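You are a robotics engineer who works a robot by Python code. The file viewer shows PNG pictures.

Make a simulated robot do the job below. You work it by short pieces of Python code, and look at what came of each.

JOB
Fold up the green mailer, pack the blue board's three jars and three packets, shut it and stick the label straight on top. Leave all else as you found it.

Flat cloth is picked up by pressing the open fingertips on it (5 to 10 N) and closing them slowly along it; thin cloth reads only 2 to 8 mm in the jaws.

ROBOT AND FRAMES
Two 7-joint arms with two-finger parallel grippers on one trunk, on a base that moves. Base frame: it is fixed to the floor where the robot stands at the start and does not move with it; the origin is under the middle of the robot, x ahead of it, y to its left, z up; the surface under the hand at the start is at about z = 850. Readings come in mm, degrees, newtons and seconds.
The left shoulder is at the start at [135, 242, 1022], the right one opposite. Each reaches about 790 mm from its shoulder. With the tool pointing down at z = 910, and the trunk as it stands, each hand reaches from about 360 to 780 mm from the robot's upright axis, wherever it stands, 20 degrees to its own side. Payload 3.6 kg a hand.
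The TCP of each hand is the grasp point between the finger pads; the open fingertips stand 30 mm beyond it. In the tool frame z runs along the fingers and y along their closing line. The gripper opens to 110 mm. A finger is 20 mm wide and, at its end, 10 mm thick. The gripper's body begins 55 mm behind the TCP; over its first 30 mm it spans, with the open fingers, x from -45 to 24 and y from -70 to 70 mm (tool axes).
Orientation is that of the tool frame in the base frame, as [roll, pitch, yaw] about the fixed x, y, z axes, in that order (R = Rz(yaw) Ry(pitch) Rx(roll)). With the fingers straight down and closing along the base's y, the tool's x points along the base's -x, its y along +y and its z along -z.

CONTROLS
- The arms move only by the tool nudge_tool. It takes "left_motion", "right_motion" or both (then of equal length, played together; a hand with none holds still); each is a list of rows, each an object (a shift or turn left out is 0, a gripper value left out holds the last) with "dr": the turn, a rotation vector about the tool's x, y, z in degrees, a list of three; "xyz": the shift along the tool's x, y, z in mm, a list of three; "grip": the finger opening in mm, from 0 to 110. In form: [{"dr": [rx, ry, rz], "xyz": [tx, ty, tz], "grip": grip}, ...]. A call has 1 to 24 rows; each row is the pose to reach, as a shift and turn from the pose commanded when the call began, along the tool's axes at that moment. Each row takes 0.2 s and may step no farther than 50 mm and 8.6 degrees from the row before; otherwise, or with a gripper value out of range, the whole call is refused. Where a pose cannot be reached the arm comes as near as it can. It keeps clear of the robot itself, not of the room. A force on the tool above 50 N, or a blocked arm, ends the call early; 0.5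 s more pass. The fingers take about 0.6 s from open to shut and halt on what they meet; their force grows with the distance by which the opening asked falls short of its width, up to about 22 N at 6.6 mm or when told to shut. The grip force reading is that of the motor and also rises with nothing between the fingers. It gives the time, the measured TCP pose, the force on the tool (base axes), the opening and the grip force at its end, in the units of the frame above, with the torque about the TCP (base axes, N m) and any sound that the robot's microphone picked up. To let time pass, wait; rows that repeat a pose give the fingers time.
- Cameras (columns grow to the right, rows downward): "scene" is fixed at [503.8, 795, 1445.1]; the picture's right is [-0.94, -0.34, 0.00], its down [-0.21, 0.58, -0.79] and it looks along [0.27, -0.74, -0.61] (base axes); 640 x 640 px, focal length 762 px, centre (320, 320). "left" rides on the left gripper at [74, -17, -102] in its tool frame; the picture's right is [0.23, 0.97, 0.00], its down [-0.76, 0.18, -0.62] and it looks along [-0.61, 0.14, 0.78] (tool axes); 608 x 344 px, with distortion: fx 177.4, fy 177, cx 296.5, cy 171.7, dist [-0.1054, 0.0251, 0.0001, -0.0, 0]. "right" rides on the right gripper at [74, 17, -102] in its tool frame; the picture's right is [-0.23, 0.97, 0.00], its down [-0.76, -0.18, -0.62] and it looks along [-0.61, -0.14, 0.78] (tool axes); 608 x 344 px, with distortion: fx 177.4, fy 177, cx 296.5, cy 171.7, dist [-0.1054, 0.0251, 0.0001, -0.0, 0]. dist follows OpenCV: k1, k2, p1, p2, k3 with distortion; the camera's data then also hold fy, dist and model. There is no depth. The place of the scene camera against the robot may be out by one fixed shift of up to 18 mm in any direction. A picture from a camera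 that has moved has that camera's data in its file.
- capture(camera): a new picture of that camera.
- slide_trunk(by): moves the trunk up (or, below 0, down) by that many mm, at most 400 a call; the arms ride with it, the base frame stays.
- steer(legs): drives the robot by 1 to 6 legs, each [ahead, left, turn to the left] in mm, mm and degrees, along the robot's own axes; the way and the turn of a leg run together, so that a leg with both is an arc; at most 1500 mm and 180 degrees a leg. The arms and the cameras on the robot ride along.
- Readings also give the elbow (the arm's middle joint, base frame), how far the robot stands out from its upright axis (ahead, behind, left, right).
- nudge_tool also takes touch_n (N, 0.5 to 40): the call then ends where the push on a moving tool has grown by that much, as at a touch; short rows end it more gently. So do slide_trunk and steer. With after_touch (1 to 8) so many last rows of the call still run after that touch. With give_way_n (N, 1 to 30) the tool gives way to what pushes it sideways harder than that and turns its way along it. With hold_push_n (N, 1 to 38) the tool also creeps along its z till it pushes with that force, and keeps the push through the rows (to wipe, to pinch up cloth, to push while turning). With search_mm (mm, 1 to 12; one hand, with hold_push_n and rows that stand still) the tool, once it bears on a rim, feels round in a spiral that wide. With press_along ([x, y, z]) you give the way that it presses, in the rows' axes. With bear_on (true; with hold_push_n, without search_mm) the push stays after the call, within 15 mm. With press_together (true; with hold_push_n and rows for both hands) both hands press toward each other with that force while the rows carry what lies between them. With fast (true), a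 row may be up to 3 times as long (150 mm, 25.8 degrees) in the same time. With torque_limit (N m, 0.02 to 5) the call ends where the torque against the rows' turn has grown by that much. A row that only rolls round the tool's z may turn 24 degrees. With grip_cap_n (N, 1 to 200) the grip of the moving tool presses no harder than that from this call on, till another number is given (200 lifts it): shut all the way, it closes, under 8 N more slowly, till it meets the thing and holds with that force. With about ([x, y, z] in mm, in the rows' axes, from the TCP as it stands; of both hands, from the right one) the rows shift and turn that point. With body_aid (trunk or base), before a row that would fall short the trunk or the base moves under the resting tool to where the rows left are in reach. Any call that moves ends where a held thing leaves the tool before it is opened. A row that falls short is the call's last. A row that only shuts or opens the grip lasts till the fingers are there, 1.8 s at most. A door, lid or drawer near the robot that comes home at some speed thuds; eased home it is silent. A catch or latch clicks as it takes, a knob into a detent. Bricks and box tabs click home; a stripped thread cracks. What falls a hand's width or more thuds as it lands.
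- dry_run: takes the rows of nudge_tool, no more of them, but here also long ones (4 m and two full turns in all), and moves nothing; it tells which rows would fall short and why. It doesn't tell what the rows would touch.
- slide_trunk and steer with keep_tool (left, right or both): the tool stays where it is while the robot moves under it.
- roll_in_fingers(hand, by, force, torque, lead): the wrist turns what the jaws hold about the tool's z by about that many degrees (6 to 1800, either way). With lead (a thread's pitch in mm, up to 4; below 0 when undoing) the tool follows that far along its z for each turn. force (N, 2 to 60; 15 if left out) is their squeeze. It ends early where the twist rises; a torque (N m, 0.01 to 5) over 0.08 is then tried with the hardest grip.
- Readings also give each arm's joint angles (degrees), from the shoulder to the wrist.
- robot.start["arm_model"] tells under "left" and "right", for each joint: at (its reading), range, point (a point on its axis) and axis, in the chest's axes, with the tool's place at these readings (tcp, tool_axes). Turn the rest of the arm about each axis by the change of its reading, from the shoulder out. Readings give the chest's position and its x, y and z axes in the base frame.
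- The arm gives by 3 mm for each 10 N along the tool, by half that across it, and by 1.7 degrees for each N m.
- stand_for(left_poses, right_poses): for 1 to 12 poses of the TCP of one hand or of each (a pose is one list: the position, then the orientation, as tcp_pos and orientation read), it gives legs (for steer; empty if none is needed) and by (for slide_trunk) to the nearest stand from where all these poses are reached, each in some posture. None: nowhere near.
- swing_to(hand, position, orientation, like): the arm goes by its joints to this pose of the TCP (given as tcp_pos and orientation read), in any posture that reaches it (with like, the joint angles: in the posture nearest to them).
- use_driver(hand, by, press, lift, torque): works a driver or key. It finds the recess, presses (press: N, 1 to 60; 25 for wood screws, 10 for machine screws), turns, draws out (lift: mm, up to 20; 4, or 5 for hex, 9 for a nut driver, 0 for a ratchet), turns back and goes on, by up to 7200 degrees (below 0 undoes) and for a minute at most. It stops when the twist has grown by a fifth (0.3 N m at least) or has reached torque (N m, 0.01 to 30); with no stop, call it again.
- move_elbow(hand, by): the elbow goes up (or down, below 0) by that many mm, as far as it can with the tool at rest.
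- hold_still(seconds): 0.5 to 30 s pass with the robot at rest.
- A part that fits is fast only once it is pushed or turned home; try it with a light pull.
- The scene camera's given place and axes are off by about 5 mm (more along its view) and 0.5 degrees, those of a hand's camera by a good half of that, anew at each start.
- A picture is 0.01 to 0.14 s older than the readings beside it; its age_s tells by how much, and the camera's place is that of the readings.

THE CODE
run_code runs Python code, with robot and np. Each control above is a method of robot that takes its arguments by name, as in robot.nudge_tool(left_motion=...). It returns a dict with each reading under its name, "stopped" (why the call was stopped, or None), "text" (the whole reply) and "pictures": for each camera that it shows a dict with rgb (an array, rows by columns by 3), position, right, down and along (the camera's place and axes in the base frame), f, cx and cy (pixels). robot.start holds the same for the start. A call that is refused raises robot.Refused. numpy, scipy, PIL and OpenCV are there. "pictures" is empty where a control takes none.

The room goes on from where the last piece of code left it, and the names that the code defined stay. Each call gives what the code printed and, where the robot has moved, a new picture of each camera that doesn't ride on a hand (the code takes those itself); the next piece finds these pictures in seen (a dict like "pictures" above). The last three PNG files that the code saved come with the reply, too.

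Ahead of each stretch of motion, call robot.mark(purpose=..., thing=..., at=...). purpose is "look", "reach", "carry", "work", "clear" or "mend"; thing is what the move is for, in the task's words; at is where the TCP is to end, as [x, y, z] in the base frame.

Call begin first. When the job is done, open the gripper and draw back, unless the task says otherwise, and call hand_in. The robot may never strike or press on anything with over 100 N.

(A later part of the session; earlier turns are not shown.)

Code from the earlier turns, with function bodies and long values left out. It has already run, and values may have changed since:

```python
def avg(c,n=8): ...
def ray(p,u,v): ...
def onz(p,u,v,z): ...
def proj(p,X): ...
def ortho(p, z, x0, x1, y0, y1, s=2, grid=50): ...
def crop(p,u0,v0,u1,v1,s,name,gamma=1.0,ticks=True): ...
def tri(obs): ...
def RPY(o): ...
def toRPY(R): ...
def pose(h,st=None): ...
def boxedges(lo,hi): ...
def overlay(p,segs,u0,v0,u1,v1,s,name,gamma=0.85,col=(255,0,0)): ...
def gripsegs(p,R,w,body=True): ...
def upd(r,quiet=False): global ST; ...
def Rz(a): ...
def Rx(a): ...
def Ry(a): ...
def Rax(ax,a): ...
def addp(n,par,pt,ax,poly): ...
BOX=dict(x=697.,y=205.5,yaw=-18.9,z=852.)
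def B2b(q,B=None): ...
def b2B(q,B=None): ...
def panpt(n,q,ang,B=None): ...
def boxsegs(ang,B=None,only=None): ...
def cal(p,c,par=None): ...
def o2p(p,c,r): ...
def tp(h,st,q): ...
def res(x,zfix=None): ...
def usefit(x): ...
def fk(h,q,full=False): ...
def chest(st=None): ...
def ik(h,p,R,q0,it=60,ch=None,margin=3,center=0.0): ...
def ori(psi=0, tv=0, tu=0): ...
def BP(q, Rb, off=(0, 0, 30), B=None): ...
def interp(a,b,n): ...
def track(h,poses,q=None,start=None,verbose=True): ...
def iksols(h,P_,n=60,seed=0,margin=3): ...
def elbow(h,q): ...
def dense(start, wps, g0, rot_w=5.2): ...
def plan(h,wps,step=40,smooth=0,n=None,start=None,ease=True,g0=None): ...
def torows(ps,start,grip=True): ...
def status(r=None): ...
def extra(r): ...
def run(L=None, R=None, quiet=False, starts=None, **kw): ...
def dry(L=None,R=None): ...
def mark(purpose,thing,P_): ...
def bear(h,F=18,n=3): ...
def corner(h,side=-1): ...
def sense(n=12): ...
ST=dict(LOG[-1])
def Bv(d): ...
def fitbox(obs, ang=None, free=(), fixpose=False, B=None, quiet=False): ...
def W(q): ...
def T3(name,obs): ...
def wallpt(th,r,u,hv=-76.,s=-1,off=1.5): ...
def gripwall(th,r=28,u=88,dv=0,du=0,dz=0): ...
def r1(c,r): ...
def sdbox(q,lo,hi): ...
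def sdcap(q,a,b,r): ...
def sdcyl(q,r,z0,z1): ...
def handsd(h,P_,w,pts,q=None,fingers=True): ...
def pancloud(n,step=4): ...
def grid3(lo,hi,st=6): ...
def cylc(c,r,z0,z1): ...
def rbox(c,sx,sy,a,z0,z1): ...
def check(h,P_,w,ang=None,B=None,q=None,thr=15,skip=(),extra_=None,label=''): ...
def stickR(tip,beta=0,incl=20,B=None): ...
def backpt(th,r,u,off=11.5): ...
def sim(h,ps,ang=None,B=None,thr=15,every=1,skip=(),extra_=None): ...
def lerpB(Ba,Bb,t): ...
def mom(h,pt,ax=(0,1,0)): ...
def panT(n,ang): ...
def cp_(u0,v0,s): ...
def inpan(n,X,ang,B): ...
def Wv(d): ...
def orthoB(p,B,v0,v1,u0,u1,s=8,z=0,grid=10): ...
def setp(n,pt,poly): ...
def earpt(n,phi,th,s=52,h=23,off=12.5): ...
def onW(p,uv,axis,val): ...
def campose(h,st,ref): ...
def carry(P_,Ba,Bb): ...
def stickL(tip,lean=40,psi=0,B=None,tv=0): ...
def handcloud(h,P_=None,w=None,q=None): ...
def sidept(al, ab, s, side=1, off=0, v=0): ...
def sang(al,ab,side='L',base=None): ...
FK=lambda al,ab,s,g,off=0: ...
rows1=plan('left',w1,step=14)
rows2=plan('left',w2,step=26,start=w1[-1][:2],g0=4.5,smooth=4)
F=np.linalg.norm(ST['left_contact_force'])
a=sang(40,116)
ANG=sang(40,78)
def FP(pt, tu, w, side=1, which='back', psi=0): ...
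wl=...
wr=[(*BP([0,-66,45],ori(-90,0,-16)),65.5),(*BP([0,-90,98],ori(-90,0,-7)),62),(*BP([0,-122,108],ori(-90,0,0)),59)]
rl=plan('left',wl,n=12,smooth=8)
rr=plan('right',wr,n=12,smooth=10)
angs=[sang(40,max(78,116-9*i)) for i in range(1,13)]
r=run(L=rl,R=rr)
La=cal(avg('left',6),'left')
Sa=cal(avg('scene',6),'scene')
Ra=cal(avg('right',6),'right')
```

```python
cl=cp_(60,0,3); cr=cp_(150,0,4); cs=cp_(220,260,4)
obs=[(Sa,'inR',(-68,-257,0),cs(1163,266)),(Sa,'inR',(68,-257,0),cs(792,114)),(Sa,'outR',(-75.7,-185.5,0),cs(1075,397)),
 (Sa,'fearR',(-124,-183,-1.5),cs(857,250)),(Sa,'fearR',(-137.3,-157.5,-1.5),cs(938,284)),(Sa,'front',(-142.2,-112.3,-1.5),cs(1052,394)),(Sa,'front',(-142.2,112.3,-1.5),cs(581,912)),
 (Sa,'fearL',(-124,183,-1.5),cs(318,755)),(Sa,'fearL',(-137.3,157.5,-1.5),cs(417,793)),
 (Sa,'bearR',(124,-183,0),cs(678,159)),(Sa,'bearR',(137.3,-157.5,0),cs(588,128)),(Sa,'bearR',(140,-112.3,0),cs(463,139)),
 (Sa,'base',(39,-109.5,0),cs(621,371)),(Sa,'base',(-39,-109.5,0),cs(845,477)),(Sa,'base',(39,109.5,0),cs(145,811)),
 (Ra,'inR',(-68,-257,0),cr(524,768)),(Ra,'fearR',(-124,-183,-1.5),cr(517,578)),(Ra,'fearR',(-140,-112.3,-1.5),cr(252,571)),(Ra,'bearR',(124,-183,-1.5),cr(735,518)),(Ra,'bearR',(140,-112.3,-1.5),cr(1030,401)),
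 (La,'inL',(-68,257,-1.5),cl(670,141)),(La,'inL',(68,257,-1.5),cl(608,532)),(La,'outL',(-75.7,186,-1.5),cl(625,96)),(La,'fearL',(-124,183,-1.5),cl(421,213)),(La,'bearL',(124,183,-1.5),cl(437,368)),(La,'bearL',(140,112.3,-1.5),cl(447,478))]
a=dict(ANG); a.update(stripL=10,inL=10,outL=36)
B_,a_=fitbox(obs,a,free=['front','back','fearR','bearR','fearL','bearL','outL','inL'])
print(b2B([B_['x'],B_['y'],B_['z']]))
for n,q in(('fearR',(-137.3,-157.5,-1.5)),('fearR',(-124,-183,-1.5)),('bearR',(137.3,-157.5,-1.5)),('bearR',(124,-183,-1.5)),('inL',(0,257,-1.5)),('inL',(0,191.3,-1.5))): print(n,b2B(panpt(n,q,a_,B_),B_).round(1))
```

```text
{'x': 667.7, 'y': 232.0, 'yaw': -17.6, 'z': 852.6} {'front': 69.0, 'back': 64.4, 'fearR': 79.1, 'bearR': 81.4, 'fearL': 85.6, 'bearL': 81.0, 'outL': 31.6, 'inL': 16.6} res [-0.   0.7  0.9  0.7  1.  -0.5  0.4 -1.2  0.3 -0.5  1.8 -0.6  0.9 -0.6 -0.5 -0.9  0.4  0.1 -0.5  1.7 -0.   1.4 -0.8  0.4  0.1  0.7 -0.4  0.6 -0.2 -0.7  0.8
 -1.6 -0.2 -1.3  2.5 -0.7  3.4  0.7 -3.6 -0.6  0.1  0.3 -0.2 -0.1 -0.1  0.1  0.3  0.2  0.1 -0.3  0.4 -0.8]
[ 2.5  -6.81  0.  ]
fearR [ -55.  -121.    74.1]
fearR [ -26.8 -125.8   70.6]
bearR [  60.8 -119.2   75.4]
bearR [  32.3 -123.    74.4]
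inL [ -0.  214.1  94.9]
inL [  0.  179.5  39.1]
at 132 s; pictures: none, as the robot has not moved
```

```python
BOX.update(B_); ANG=dict(a_)
def earc(th,s=57.3,h=57):
    t=np.radians(th); return 73.5+h*np.cos(t)-s*np.sin(t), -1.4+h*np.sin(t)+s*np.cos(t)
def EP(thf,thb,dz,u=-122,dw=0):
    vf,zf=earc(thf); vb,zb=earc(thb); w=vf+vb-19-dw
    return (*BP([(vb-vf)/2,u,max(zf,zb)-dz],ori(-90,0,0)),w)
r0=EP(69,64.4,-6); 
rr=plan('right',[r0],n=3)+[EP(69,64.4,-2),EP(69,65,0.7),EP(69,69,1.5),EP(72.5,72.5,2),EP(76,76,2.3),EP(79.5,79.5,2.6),EP(82.5,82.5,2.8),EP(85,85,3,dw=0.5),EP(86.5,86.5,3,dw=0.5)]
for w in rr: print(b2B(w[0]+30*w[1][:,2]).round(1),round(w[2],1),end='; ')
wl=[(*FP([0,224,112],15,62),62),(*FP([0,220,82.5],15,62),62)]
rl=plan('left',wl,n=8,smooth=5)
print(); sim('left',rl,ANG,thr=15)
a87=dict(ANG,front=87,back=87)
check('right',rr[-1],rr[-1][2],a87,q=np.array(ST['right_joint angles']),thr=20)
r=dry(L=rl,R=rr)
if 'every row' in r['text']:
    mark('work','green mailer, right ears',rr[-1])
    r=run(L=rl,R=rr)
    La=cal(avg('left',6),'left'); Sa=cal(avg('scene',6),'scene'); Ra=cal(avg('right',6),'right')
    overlay(La,boxsegs(a87,only=['outL','stripL','inL','fearL','bearL','front','base']),60,0,400,260,3,'a.png',0.7)
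    overlay(Ra,boxsegs(a87,only=['outR','inR','fearR','bearR','front','back','base']),150,0,450,230,4,'b.png',0.6)
    overlay(Sa,boxsegs(a87,only=['outL','stripL','inL','fearL','front','fearR','bearR','back','inR']),220,260,530,540,4,'c.png',0.7)
```

```text
[  -1.7 -116.8   90.4] 62.0; [   0.7 -119.4   85.6] 64.9; [   3.  -122.    80.8] 67.9; [   3.  -122.    76.8] 67.9; [   2.6 -122.    73.8] 67.1; [   0.  -122.    70.8] 61.9; [   0.  -122.    68.2] 53.0; [   0.  -122.    65.5] 44.4; [   0.  -122.    62.5] 36.1; [   0.  -122.    59.8] 29.3; [   0.  -122.    57.4] 23.3; [   0. -122.   56.] 20.1; 
l0 e=0 
l1 e=0 
l2 e=0 
l3 e=0 
l4 e=0 inL/fing:11
l5 e=0 inL/fing:9 cloth/fing:14
l6 e=0 inL/fing:10 cloth/fing:12
l7 e=0 inL/fing:10 cloth/fing:12
 bearR/fing:-1 fearR/fing:-1 lid/body:12 wingR/body:12 tuck/body:19
DRY: every row is in reach
t 135.5
left  tip[ -2.7 259.4  70.3] z_ax[ 0.   -0.26 -0.97] y_ax[ 0.    0.97 -0.26] F[-0.1  0.3 -0.5] T[ 0.01  0.01 -0.02] w=61.5 gf=0.1 q=[102  58 -93  97 130 -94  67]
right tip[   0.1 -122.8   60.8] z_ax[ 0.  0. -1.] y_ax[ 1. -0.  0.] F[-2.5 -1.5  8.6] T[-0.08  0.01 -0.01] w=17.9 gf=0.0 q=[ 115   24 -112   91 -103   88  -54]
at 135 s; pictures: scene, a.png, b.png, c.png
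```

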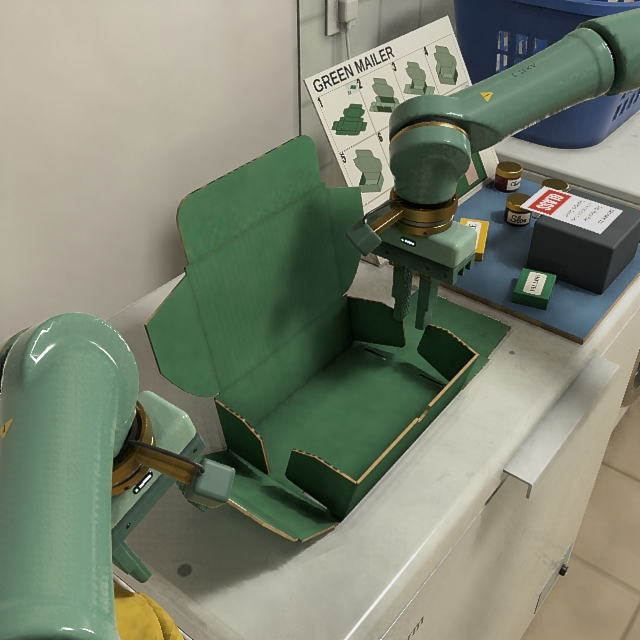

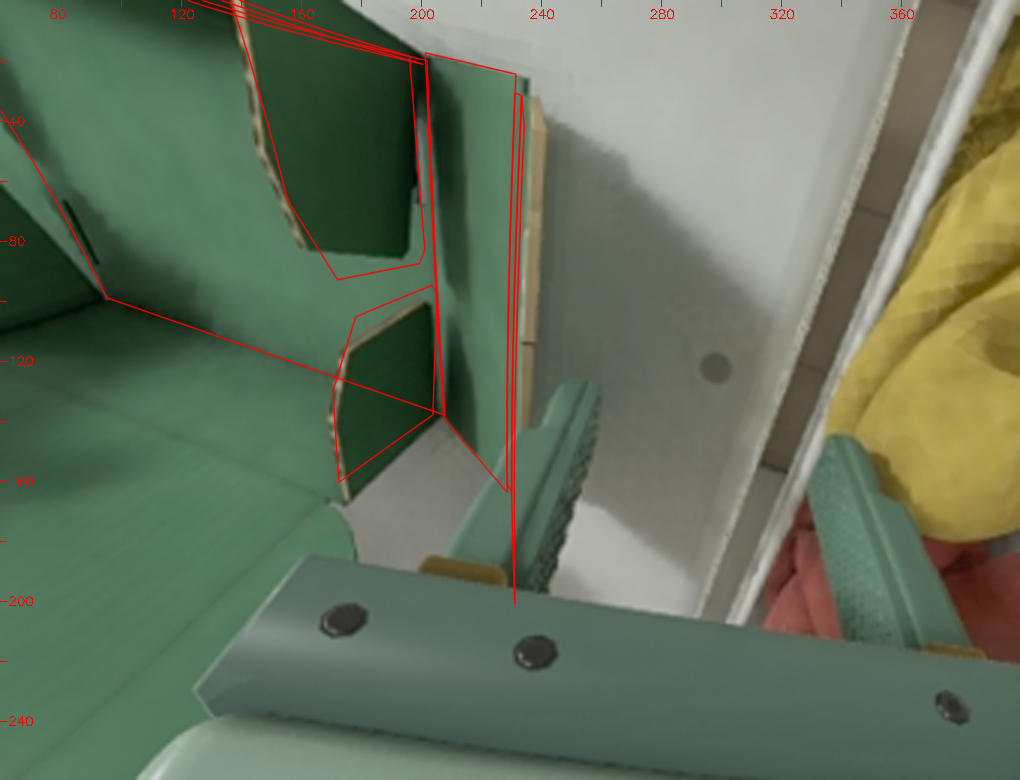

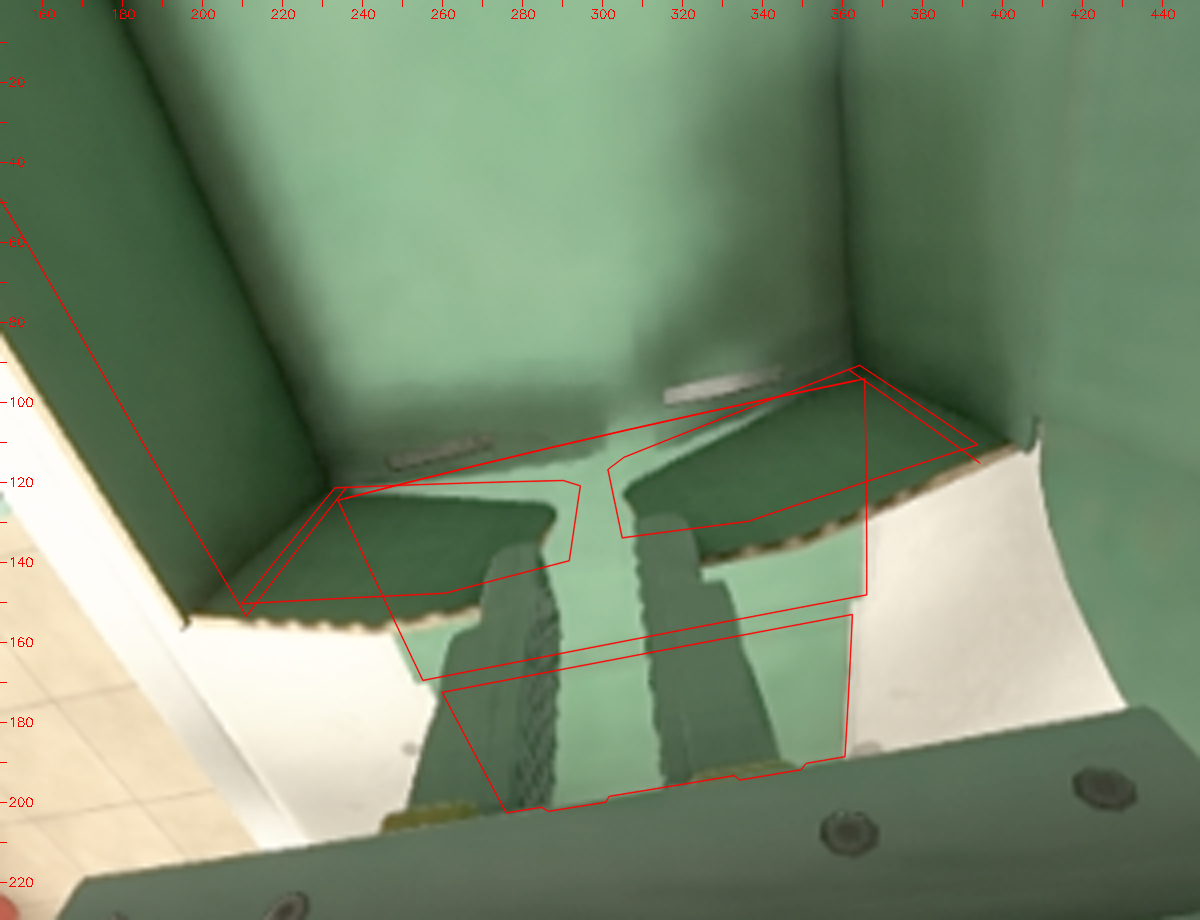

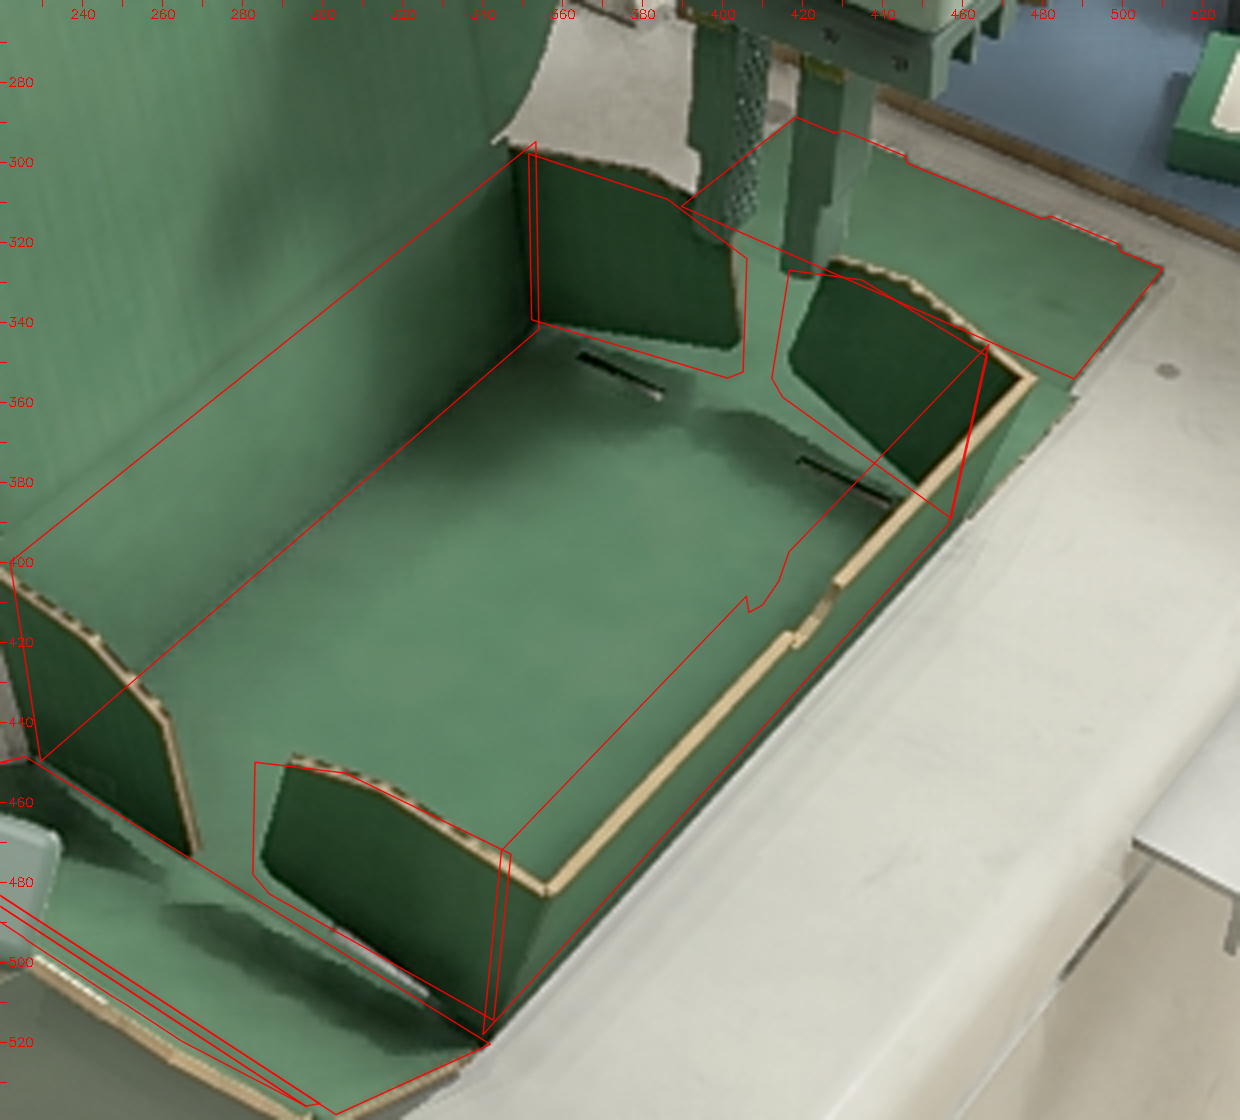

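```python
obs=[(Sa,'inR',(-68,-257,0),cs(1163,268)),(Sa,'inR',(68,-257,0),cs(794,117)),
 (Sa,'fearR',(-137.3,-157.5,-1.5),cs(912,281)),(Sa,'front',(-142.2,-112.3,-1.5),cs(1030,378)),(Sa,'front',(-142.2,112.3,-1.5),cs(548,891)),
 (Sa,'fearL',(-124,183,-1.5),cs(291,759)),(Sa,'fearL',(-137.3,157.5,-1.5),cs(387,787)),(Sa,'bearL',(124,183,-1.5),cs(165,716)),(Sa,'bearL',(137.3,157.5,-1.5),cs(96,638)),
 (Sa,'bearR',(137.3,-157.5,0),cs(648,171)),(Sa,'bearR',(140,-112.3,0),cs(512,145)),
 (Sa,'base',(39,-109.5,0),cs(621,375)),(Sa,'base',(-39,-109.5,0),cs(846,481)),(Sa,'base',(-39,109.5,0),cs(381,962)),
 (Ra,'fearR',(-137.3,-157.5,-1.5),cr(385,629)),(Ra,'fearR',(-140,-112.3,-1.5),cr(188,617)),(Ra,'bearR',(137.3,-157.5,-1.5),cr(803,543)),(Ra,'bearR',(140,-112.3,-1.5),cr(1027,447)),
 (Ra,'base',(39,-109.5,0),cr(723,386)),(Ra,'base',(-39,-109.5,0),cr(440,453)),
 (La,'inL',(-68,257,-1.5),cl(540,122)),(La,'outL',(-75.7,186,-1.5),cl(527,79)),(La,'fearL',(-124,183,-1.5),cl(303,247)),(La,'bearL',(124,183,-1.5),cl(343,352)),(La,'bearL',(140,112.3,-1.5),cl(347,500))]
B_,a_=fitbox(obs,ANG,free=['front','back','fearR','bearR','fearL','bearL','outL','inL'])
print(b2B([B_['x'],B_['y'],B_['z']]))
for n,q in(('fearR',(-137.3,-157.5,-1.5)),('fearR',(-124,-183,-1.5)),('bearR',(137.3,-157.5,-1.5)),('bearR',(124,-183,-1.5)),('inL',(0,257,-1.5)),('inL',(0,191.3,-1.5))): print(n,b2B(panpt(n,q,a_,B_),B_).round(1))
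crop(Sa,370,270,460,360,10,'a.png',0.6); crop(Ra,240,100,360,190,9,'b.png',0.6)
print(ST['text'])
```

```text
{'x': 667.1, 'y': 232.6, 'yaw': -17.7, 'z': 852.6} {'front': 76.1, 'back': 78.7, 'fearR': 78.6, 'bearR': 77.5, 'fearL': 86.0, 'bearL': 80.6, 'outL': 30.8, 'inL': 17.5} res [ 0.6  0.7  1.   0.4  0.  -0.5  1.5 -0.8  2.1 -0.8 -0.3 -1.1  0.4 -0.5  0.8  0.5 -0.8 -1.  -0.4 -0.6 -1.8  0.5  0.6  0.2 -0.2  0.2  0.8 -1.2 -1.8  0.1  1.6
 -0.3  0.5 -0.2 -1.8 -1.8 -0.1 -0.5  1.1 -0.9 -0.2  1.2  0.2 -1.5  0.8  1.   0.7 -1.3  0.5 -0.4]
[-0.79  0.37  0.  ]
fearR [ -45.9 -121.4   71.2]
fearR [ -18.4 -126.4   64.3]
bearR [  42.8 -122.2   69.8]
bearR [  15.7 -127.8   61.6]
inL [ -0.  214.6  94. ]
inL [  0.  180.1  38.1]
time: 135.5
left_tcp_pos: [746.1, 487.5, 951.8]
left_orientation: [-165.0, 0.1, 162.1]
left_contact_force: [0.0, 0.3, -0.5]
left_torque: [0.01, 0.01, -0.02]
left_width: 61.5
left_gripper_force: 0.1
left_joint angles: [101.6, 57.7, -92.7, 97.1, 130.0, -93.8, 66.9]
left_elbow: [583.3, 760.9, 1146.3]
right_tcp_pos: [630.6, 114.9, 943.4]
right_orientation: [180.0, -0.1, 72.2]
right_contact_force: [-2.8, -0.7, 8.6]
right_torque: [-0.07, 0.03, -0.01]
right_width: 17.9
right_gripper_force: 0.0
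right_joint angles: [114.6, 24.1, -111.5, 91.4, -103.3, 88.4, -53.5]
right_elbow: [409.9, -57.1, 1206.4]
left joints allow a turn about the tool's z of: [280.0, -130.0]
right joints allow a turn about the tool's z of: [250.0, -120.0]
trunk travel left (down, up): [-260.0, 503.0]
robot x, y, heading: [160.9, 385.6, -18.6]
stands out: [586.0, 274.0, 557.0, 417.0]
chest position: [227.4, 366.3, 1147.1]
chest axes: [[0.9315, -0.313, -0.1854], [0.3185, 0.9479, -0.0001], [0.1757, -0.059, 0.9827]]
stops so far: 1, the hardest at 63 N
at 135 s; pictures: a.png, b.png
```

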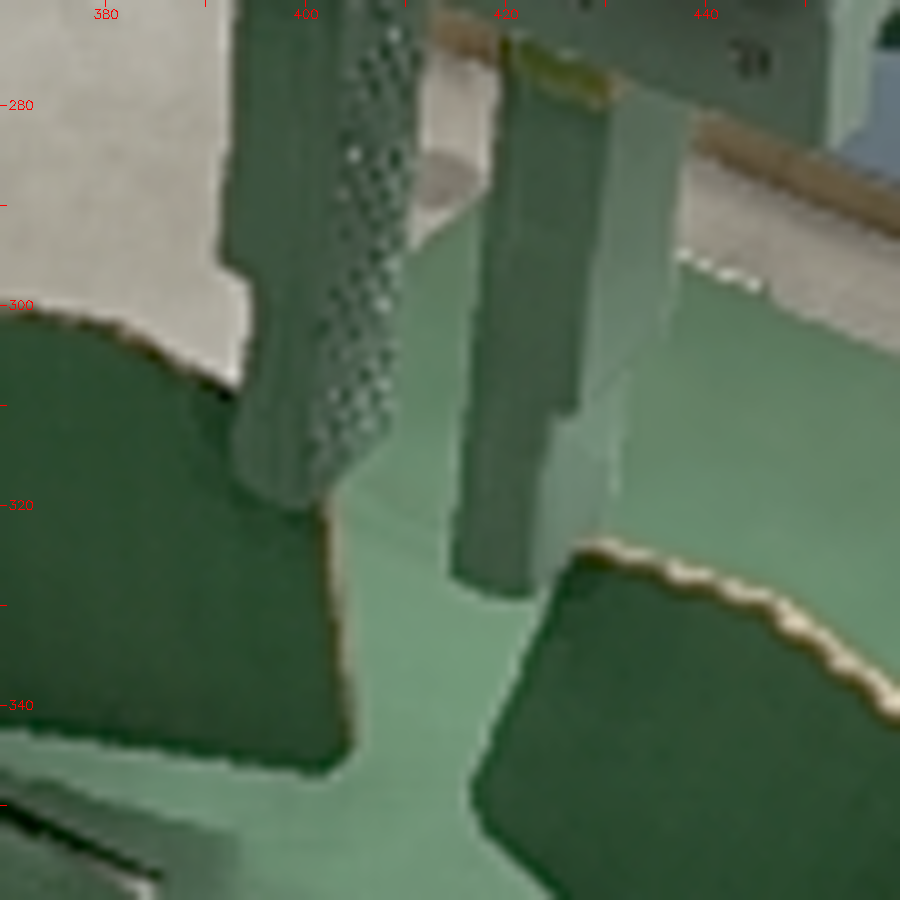

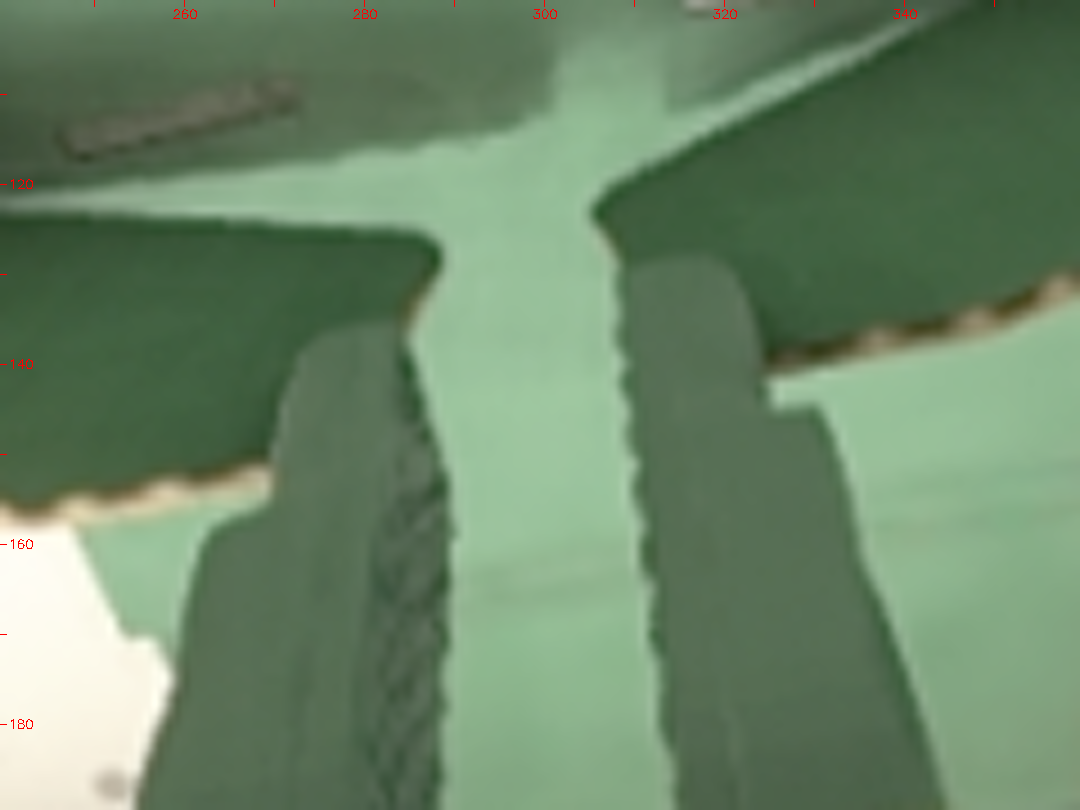

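```python
BOX.update(B_); ANG=dict(a_)
rr=[(*BP([0,-122,70],ori(-90,0,0)),20),(*BP([0,-122,81],ori(-90,0,0)),24),(*BP([0,-121,86],ori(-90,0,0)),55),(*BP([0,-121,86],ori(-90,0,0)),85),(*BP([0,-121,84],ori(-90,0,0)),104)]
mark('mend','green mailer, right ears',rr[-1])
r=run(R=rr)
Sa=cal(avg('scene',6),'scene'); Ra=cal(avg('right',6),'right')
a=dict(ANG,front=72,back=68)
overlay(Ra,boxsegs(a,only=['fearR','bearR','front','back','base']),150,0,450,230,4,'b.png',0.6)
overlay(Sa,boxsegs(a,only=['fearL','front','fearR','bearR','back','inR']),220,260,530,540,4,'c.png',0.7)
```

```text
t 137.1
left  tip[ -1.7 259.1  70.2] z_ax[ 0.   -0.26 -0.97] y_ax[ 0.    0.97 -0.26] F[0.3 0.1 0.5] T[0.01 0.01 0.  ] w=61.5 gf=0.0 q=[102  58 -93  97 130 -94  67]
right tip[  -0.9 -119.2   79.6] z_ax[ 0.  0. -1.] y_ax[1. 0. 0.] F[-0.1 -0.4 -0.2] T[0.01 0.   0.02] w=103.6 gf=0.1 q=[ 117   24 -111   92 -102   91  -55]
at 137 s; pictures: scene, b.png, c.png
```

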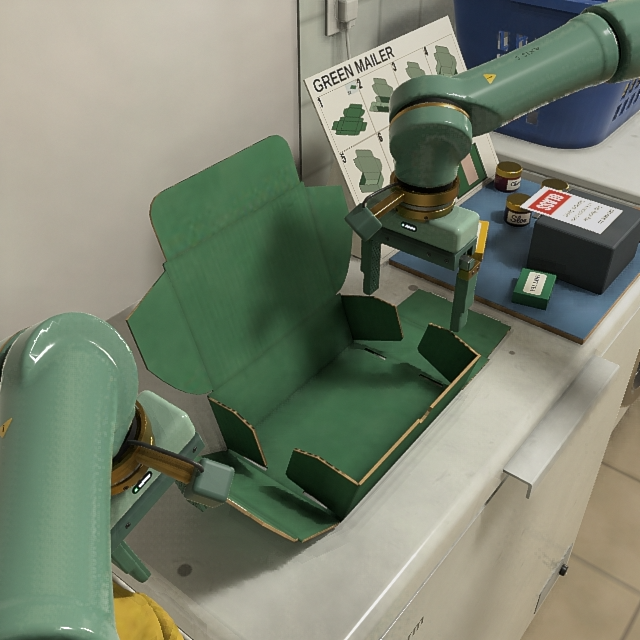

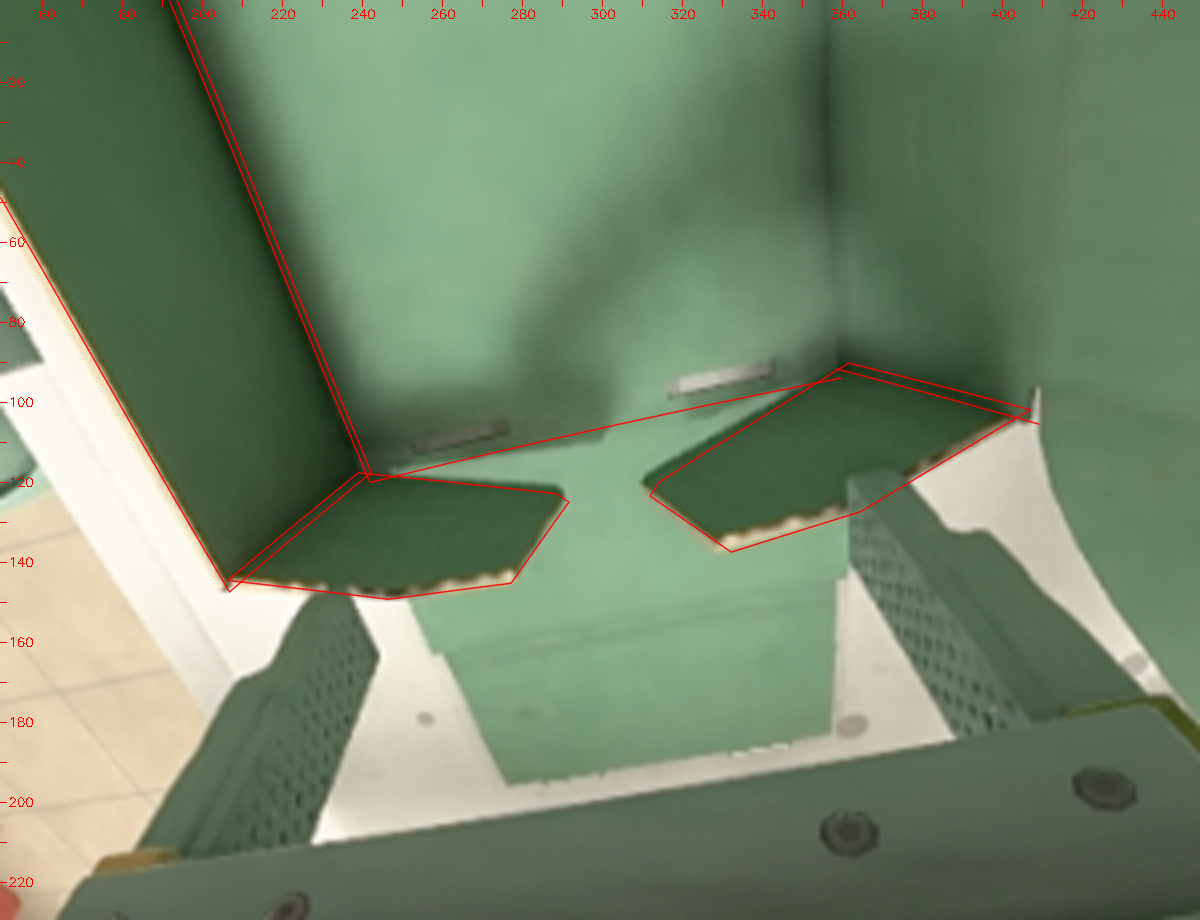

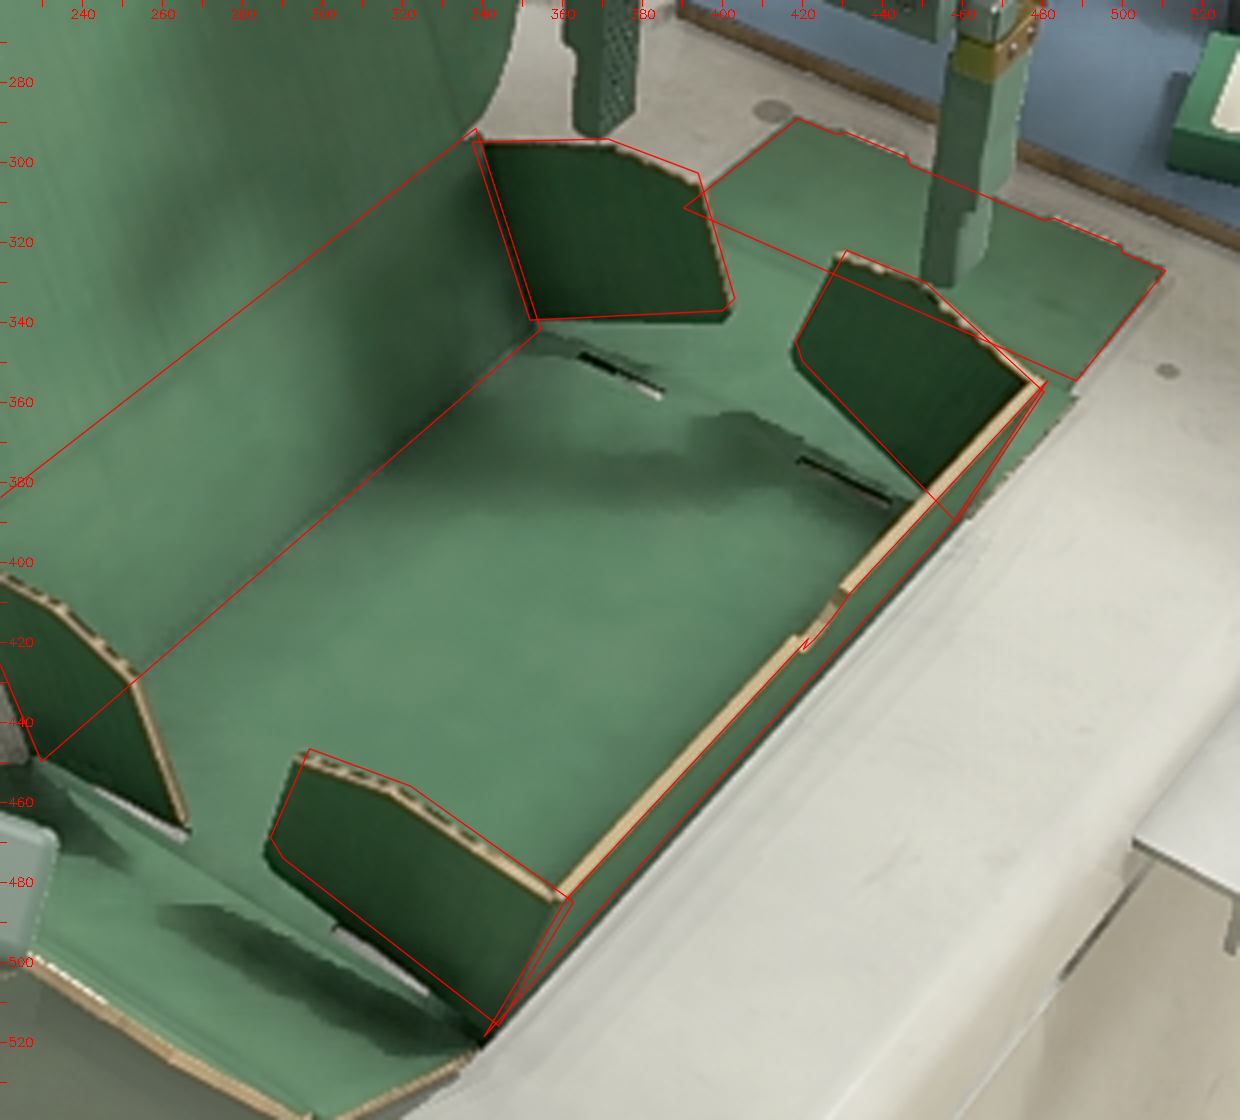

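```python
def earc(th,s=44,h=64):
    t=np.radians(th); return 73.5+h*np.cos(t)-s*np.sin(t), -1.4+h*np.sin(t)+s*np.cos(t)
def EP(thf,thb,dz,u=-121):
    vf,zf=earc(thf); vb,zb=earc(thb); vf+=0.3; vb-=1.8
    return [*BP([(vb-vf)/2,u,max(zf,zb)-dz],ori(-90,0,0)),vf+vb]
rr=[EP(73.5,70,-2),EP(73.5,70,2),EP(73.5,73,4),EP(75.5,75.5,5),EP(78,78,5.3),EP(80.5,80.5,5.5),EP(83,83,5.5),EP(85,85,5.5),EP(87,87,5.5),EP(87,87,5.5)]
gs=[104,104,104]+[w[2] for w in rr[2:-1]]
rr=[(w[0],w[1],g) for w,g in zip(rr,gs)]
for w in rr: print(b2B(w[0]+30*w[1][:,2]).round(1),round(w[2],1),end='; ')
mark('work','green mailer, right ears',rr[-1])
r=run(R=rr)
La=cal(avg('left',6),'left'); Sa=cal(avg('scene',6),'scene'); Ra=cal(avg('right',6),'right')
a87=dict(ANG,front=87,back=87)
overlay(Ra,boxsegs(a87,only=['fearR','bearR','front','back','base']),150,0,450,230,4,'b.png',0.6)
overlay(Sa,boxsegs(a87,only=['fearL','bearL','front','fearR','bearR','back','inR']),200,260,530,540,4,'c.png',0.7)
```

```text
[   1.2 -121.    75.8] 104; [   1.2 -121.    71.8] 104; [  -0.7 -121.    68.7] 104; [  -1.  -121.    66.6] 98.1; [  -1. -121.   65.] 92.4; [  -1.  -121.    63.5] 86.0; [  -1. -121.   62.] 79.8; [  -1.  -121.    60.7] 73.8; [  -1.  -121.    59.3] 69.0; [  -1.  -121.    59.3] 64.3; t 139.2
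left  tip[ -2.2 259.   70.5] z_ax[ 0.   -0.26 -0.97] y_ax[ 0.    0.97 -0.26] F[-0.1  0.3  0.3] T[-0.   -0.03  0.  ] w=61.5 gf=0.1 q=[102  58 -93  97 130 -94  67]
right tip[  -0.7 -121.1   64. ] z_ax[-0. -0. -1.] y_ax[ 1.  0. -0.] F[ 0.8 -2.2 10. ] T[-0.05  0.02  0.02] w=63.1 gf=0.1 q=[ 115   24 -111   92 -103   89  -54]
at 139 s; pictures: scene, b.png, c.png
```

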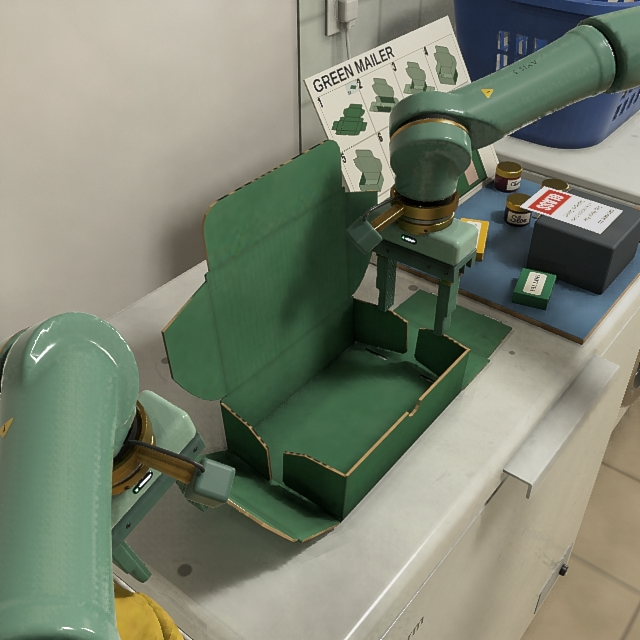

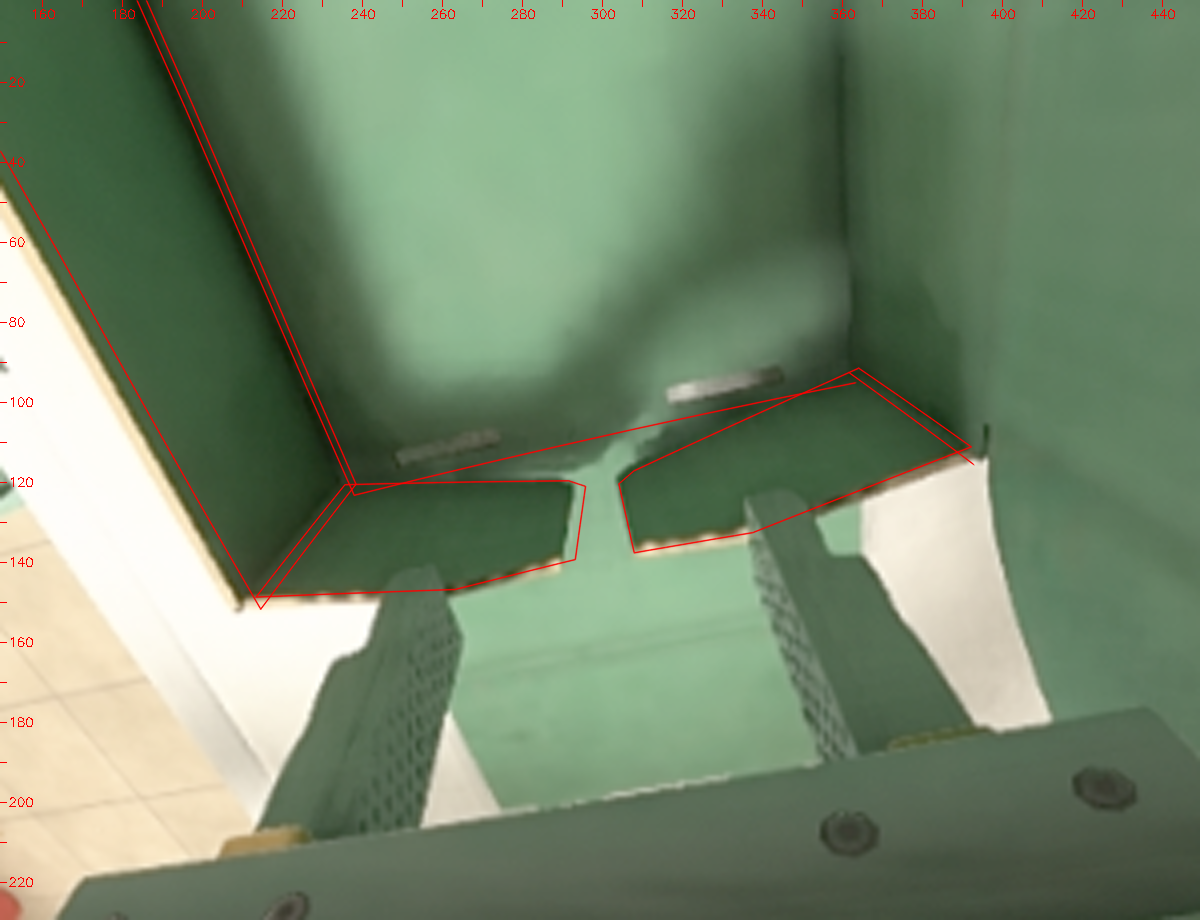

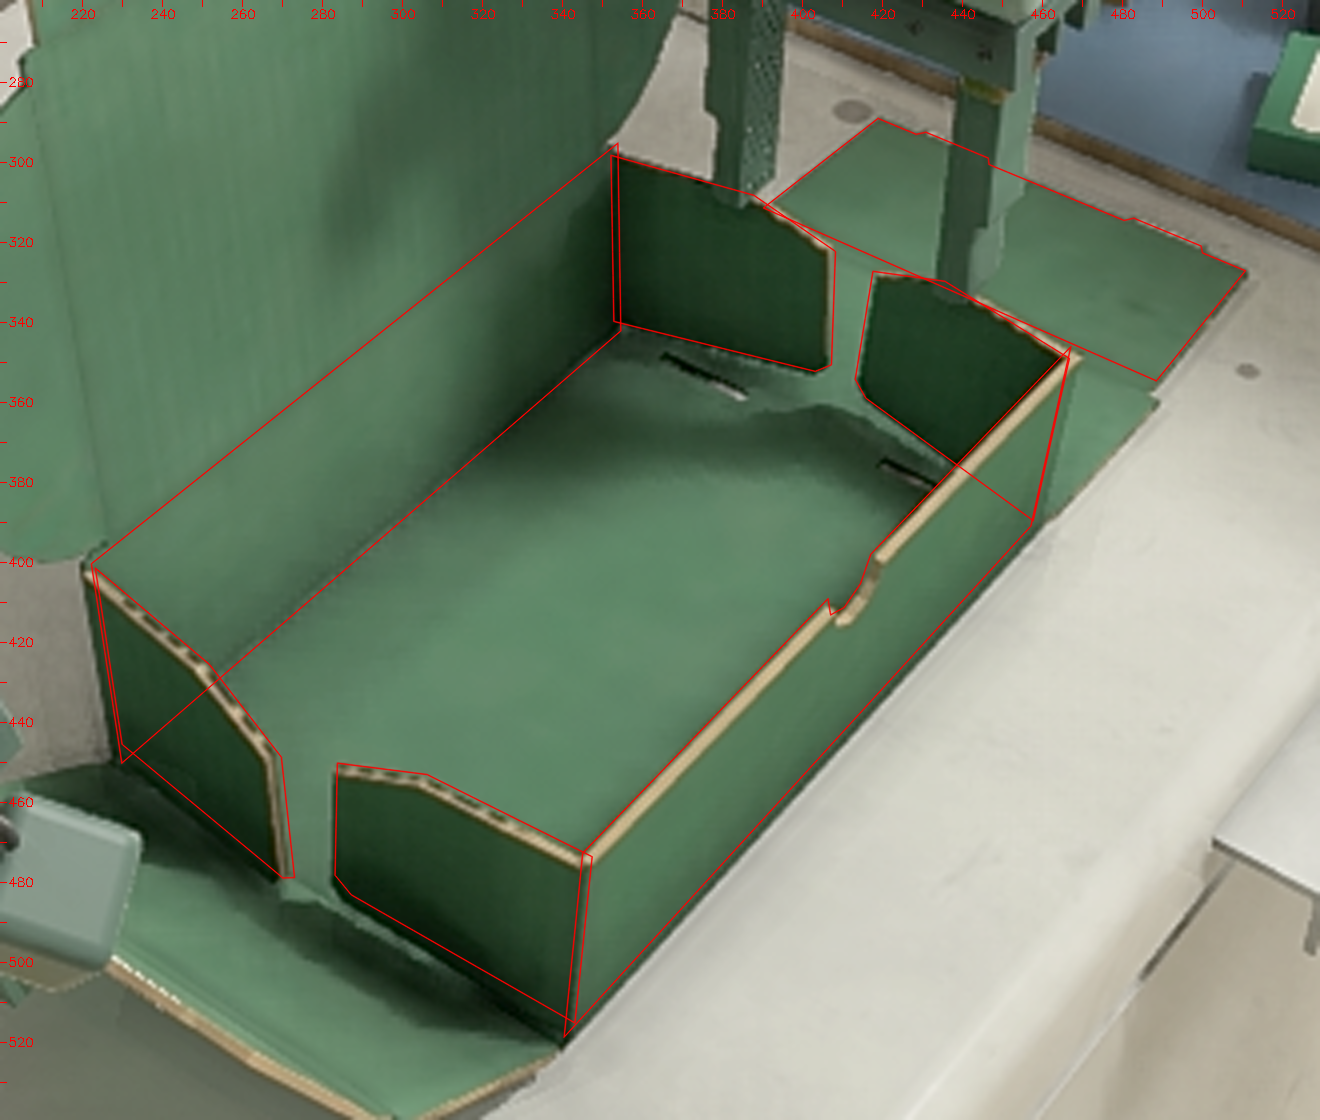

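```python
ANG=dict(a87)
def RO(al,b,tau,w,s0=59,side=1,psi=0):
    g=b-(90-tau); Rb=ori(psi,0,side*tau)
    if g<0:   return (*BP(sidept(al,b,65.7,side,1.5),Rb,off=(0,-side*(w/2+9.5),26-(65.7-s0))),w)
    if g<=90: return (*BP(sidept(al,b,s0-4*np.radians(g),side,5.5),Rb,off=(0,-side*(w/2+5.5),26)),w)
    return (*BP(sidept(al,b,s0-6.28-5.5,side,1.5),Rb,off=(0,-side*w/2,30)),w)
key=[(30.8,58.3,15,62),(36,68,16,62),(41,78,17,62),(47,92,19,62),(54,108,21,62),(61,125,22,62),(67,142,22,62),(73,160,22,62),(79,180,22,56),(84,200,18,52)]
wl=[RO(*k) for k in key]
for k,w in zip(key,wl): print(k,'in',b2B(w[0]+w[1]@[0,-w[2]/2,30]).round(1)[1:],'out',b2B(w[0]+w[1]@[0,w[2]/2,30]).round(1)[1:],'top',sidept(k[0],k[0],-6.6,1,1.5).round(1)[1:])
rl=plan('left',wl[:8],n=12,smooth=3)+[(*wl[8][:2],62),(*RO(82,191,20,54)[:2],57),(*wl[9][:2],52)]
rl=[(w[0],w[1],62 if i<13 else w[2]) for i,w in enumerate(rl)]
sim('left',rl,ANG,thr=14,skip=('inL','stripL','outL'),extra_={'R':handcloud('right')},every=2)
r=dry(L=rl)
```

```text
(30.8, 58.3, 15, 62) in [221.9  80.9] out [281.8  64.8] top [175.7  32.6]
(36, 68, 16, 62) in [207.8  91.8] out [267.4  74.7] top [172.4  37.9]
(41, 78, 17, 62) in [192.8 100.3] out [252.1  82.2] top [168.8  42.7]
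(47, 92, 19, 62) in [172.5 107.4] out [231.1  87.2] top [163.9  48. ]
(54, 108, 21, 62) in [148.8 110.5] out [206.7  88.2] top [157.5  53.5]
(61, 125, 22, 62) in [125.4 108. ] out [182.8  84.8] top [150.5  58.2]
(67, 142, 22, 62) in [105.6 100.2] out [163.1  77. ] top [144.   61.5]
(73, 160, 22, 62) in [89.1 88.1] out [146.6  64.8] top [137.3  64.1]
(79, 180, 22, 56) in [77.4 72.9] out [129.4  51.9] top [130.3  66. ]
(84, 200, 18, 52) in [72.8 56.5] out [122.3  40.5] top [124.4  67.1]
l0 e=0 
l2 e=0 
l4 e=0 
l6 e=0 
l8 e=0 
l10 e=0 
l12 e=0 bearL/fing:10
l14 e=0 bearL/fing:0 fearL/fing:6
DRY: every row is in reach
at 139 s; pictures: scene
```

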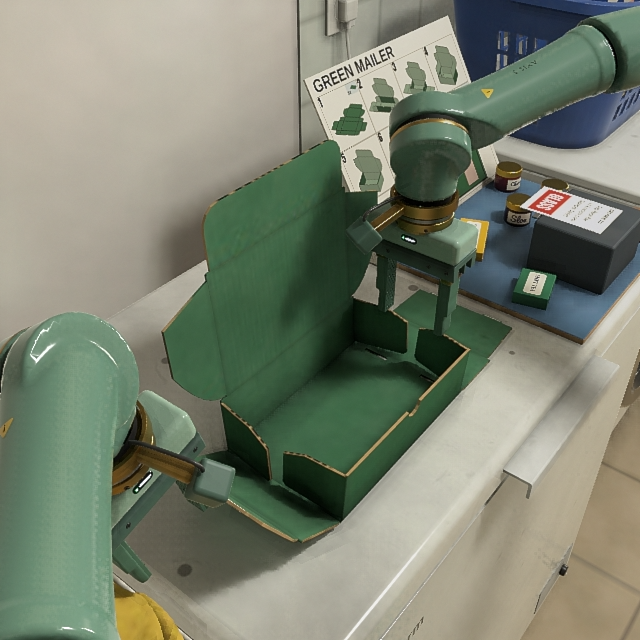

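```python
mark('work','green mailer, left side wall',rl[-1])
r=run(L=rl)
La=cal(avg('left',6),'left'); Sa=cal(avg('scene',6),'scene')
a=sang(84,200)
overlay(La,boxsegs(a,only=['outL','stripL','inL','fearL','bearL','front','base']),130,0,470,260,3,'a.png',0.7)
overlay(Sa,boxsegs(a,only=['outL','stripL','inL','fearL','front','fearR','bearR','back','inR']),190,260,530,540,4,'c.png',0.7)
```

```text
t 142.7
left  tip[ 1.2 97.  49.8] z_ax[ 0.   -0.31 -0.95] y_ax[-0.    0.95 -0.31] F[-0.4 -0.2  2.8] T[-0.08  0.05 -0.03] w=52.1 gf=0.6 q=[ 99  38 -93  97 122 -83  82]
right tip[  -0.8 -120.8   64. ] z_ax[-0. -0. -1.] y_ax[ 1.  0. -0.] F[ 1.  -1.6  9.6] T[ 0.01 -0.01  0.01] w=63.2 gf=0.1 q=[ 115   24 -111   92 -103   89  -54]
at 143 s; pictures: scene, a.png, c.png
```

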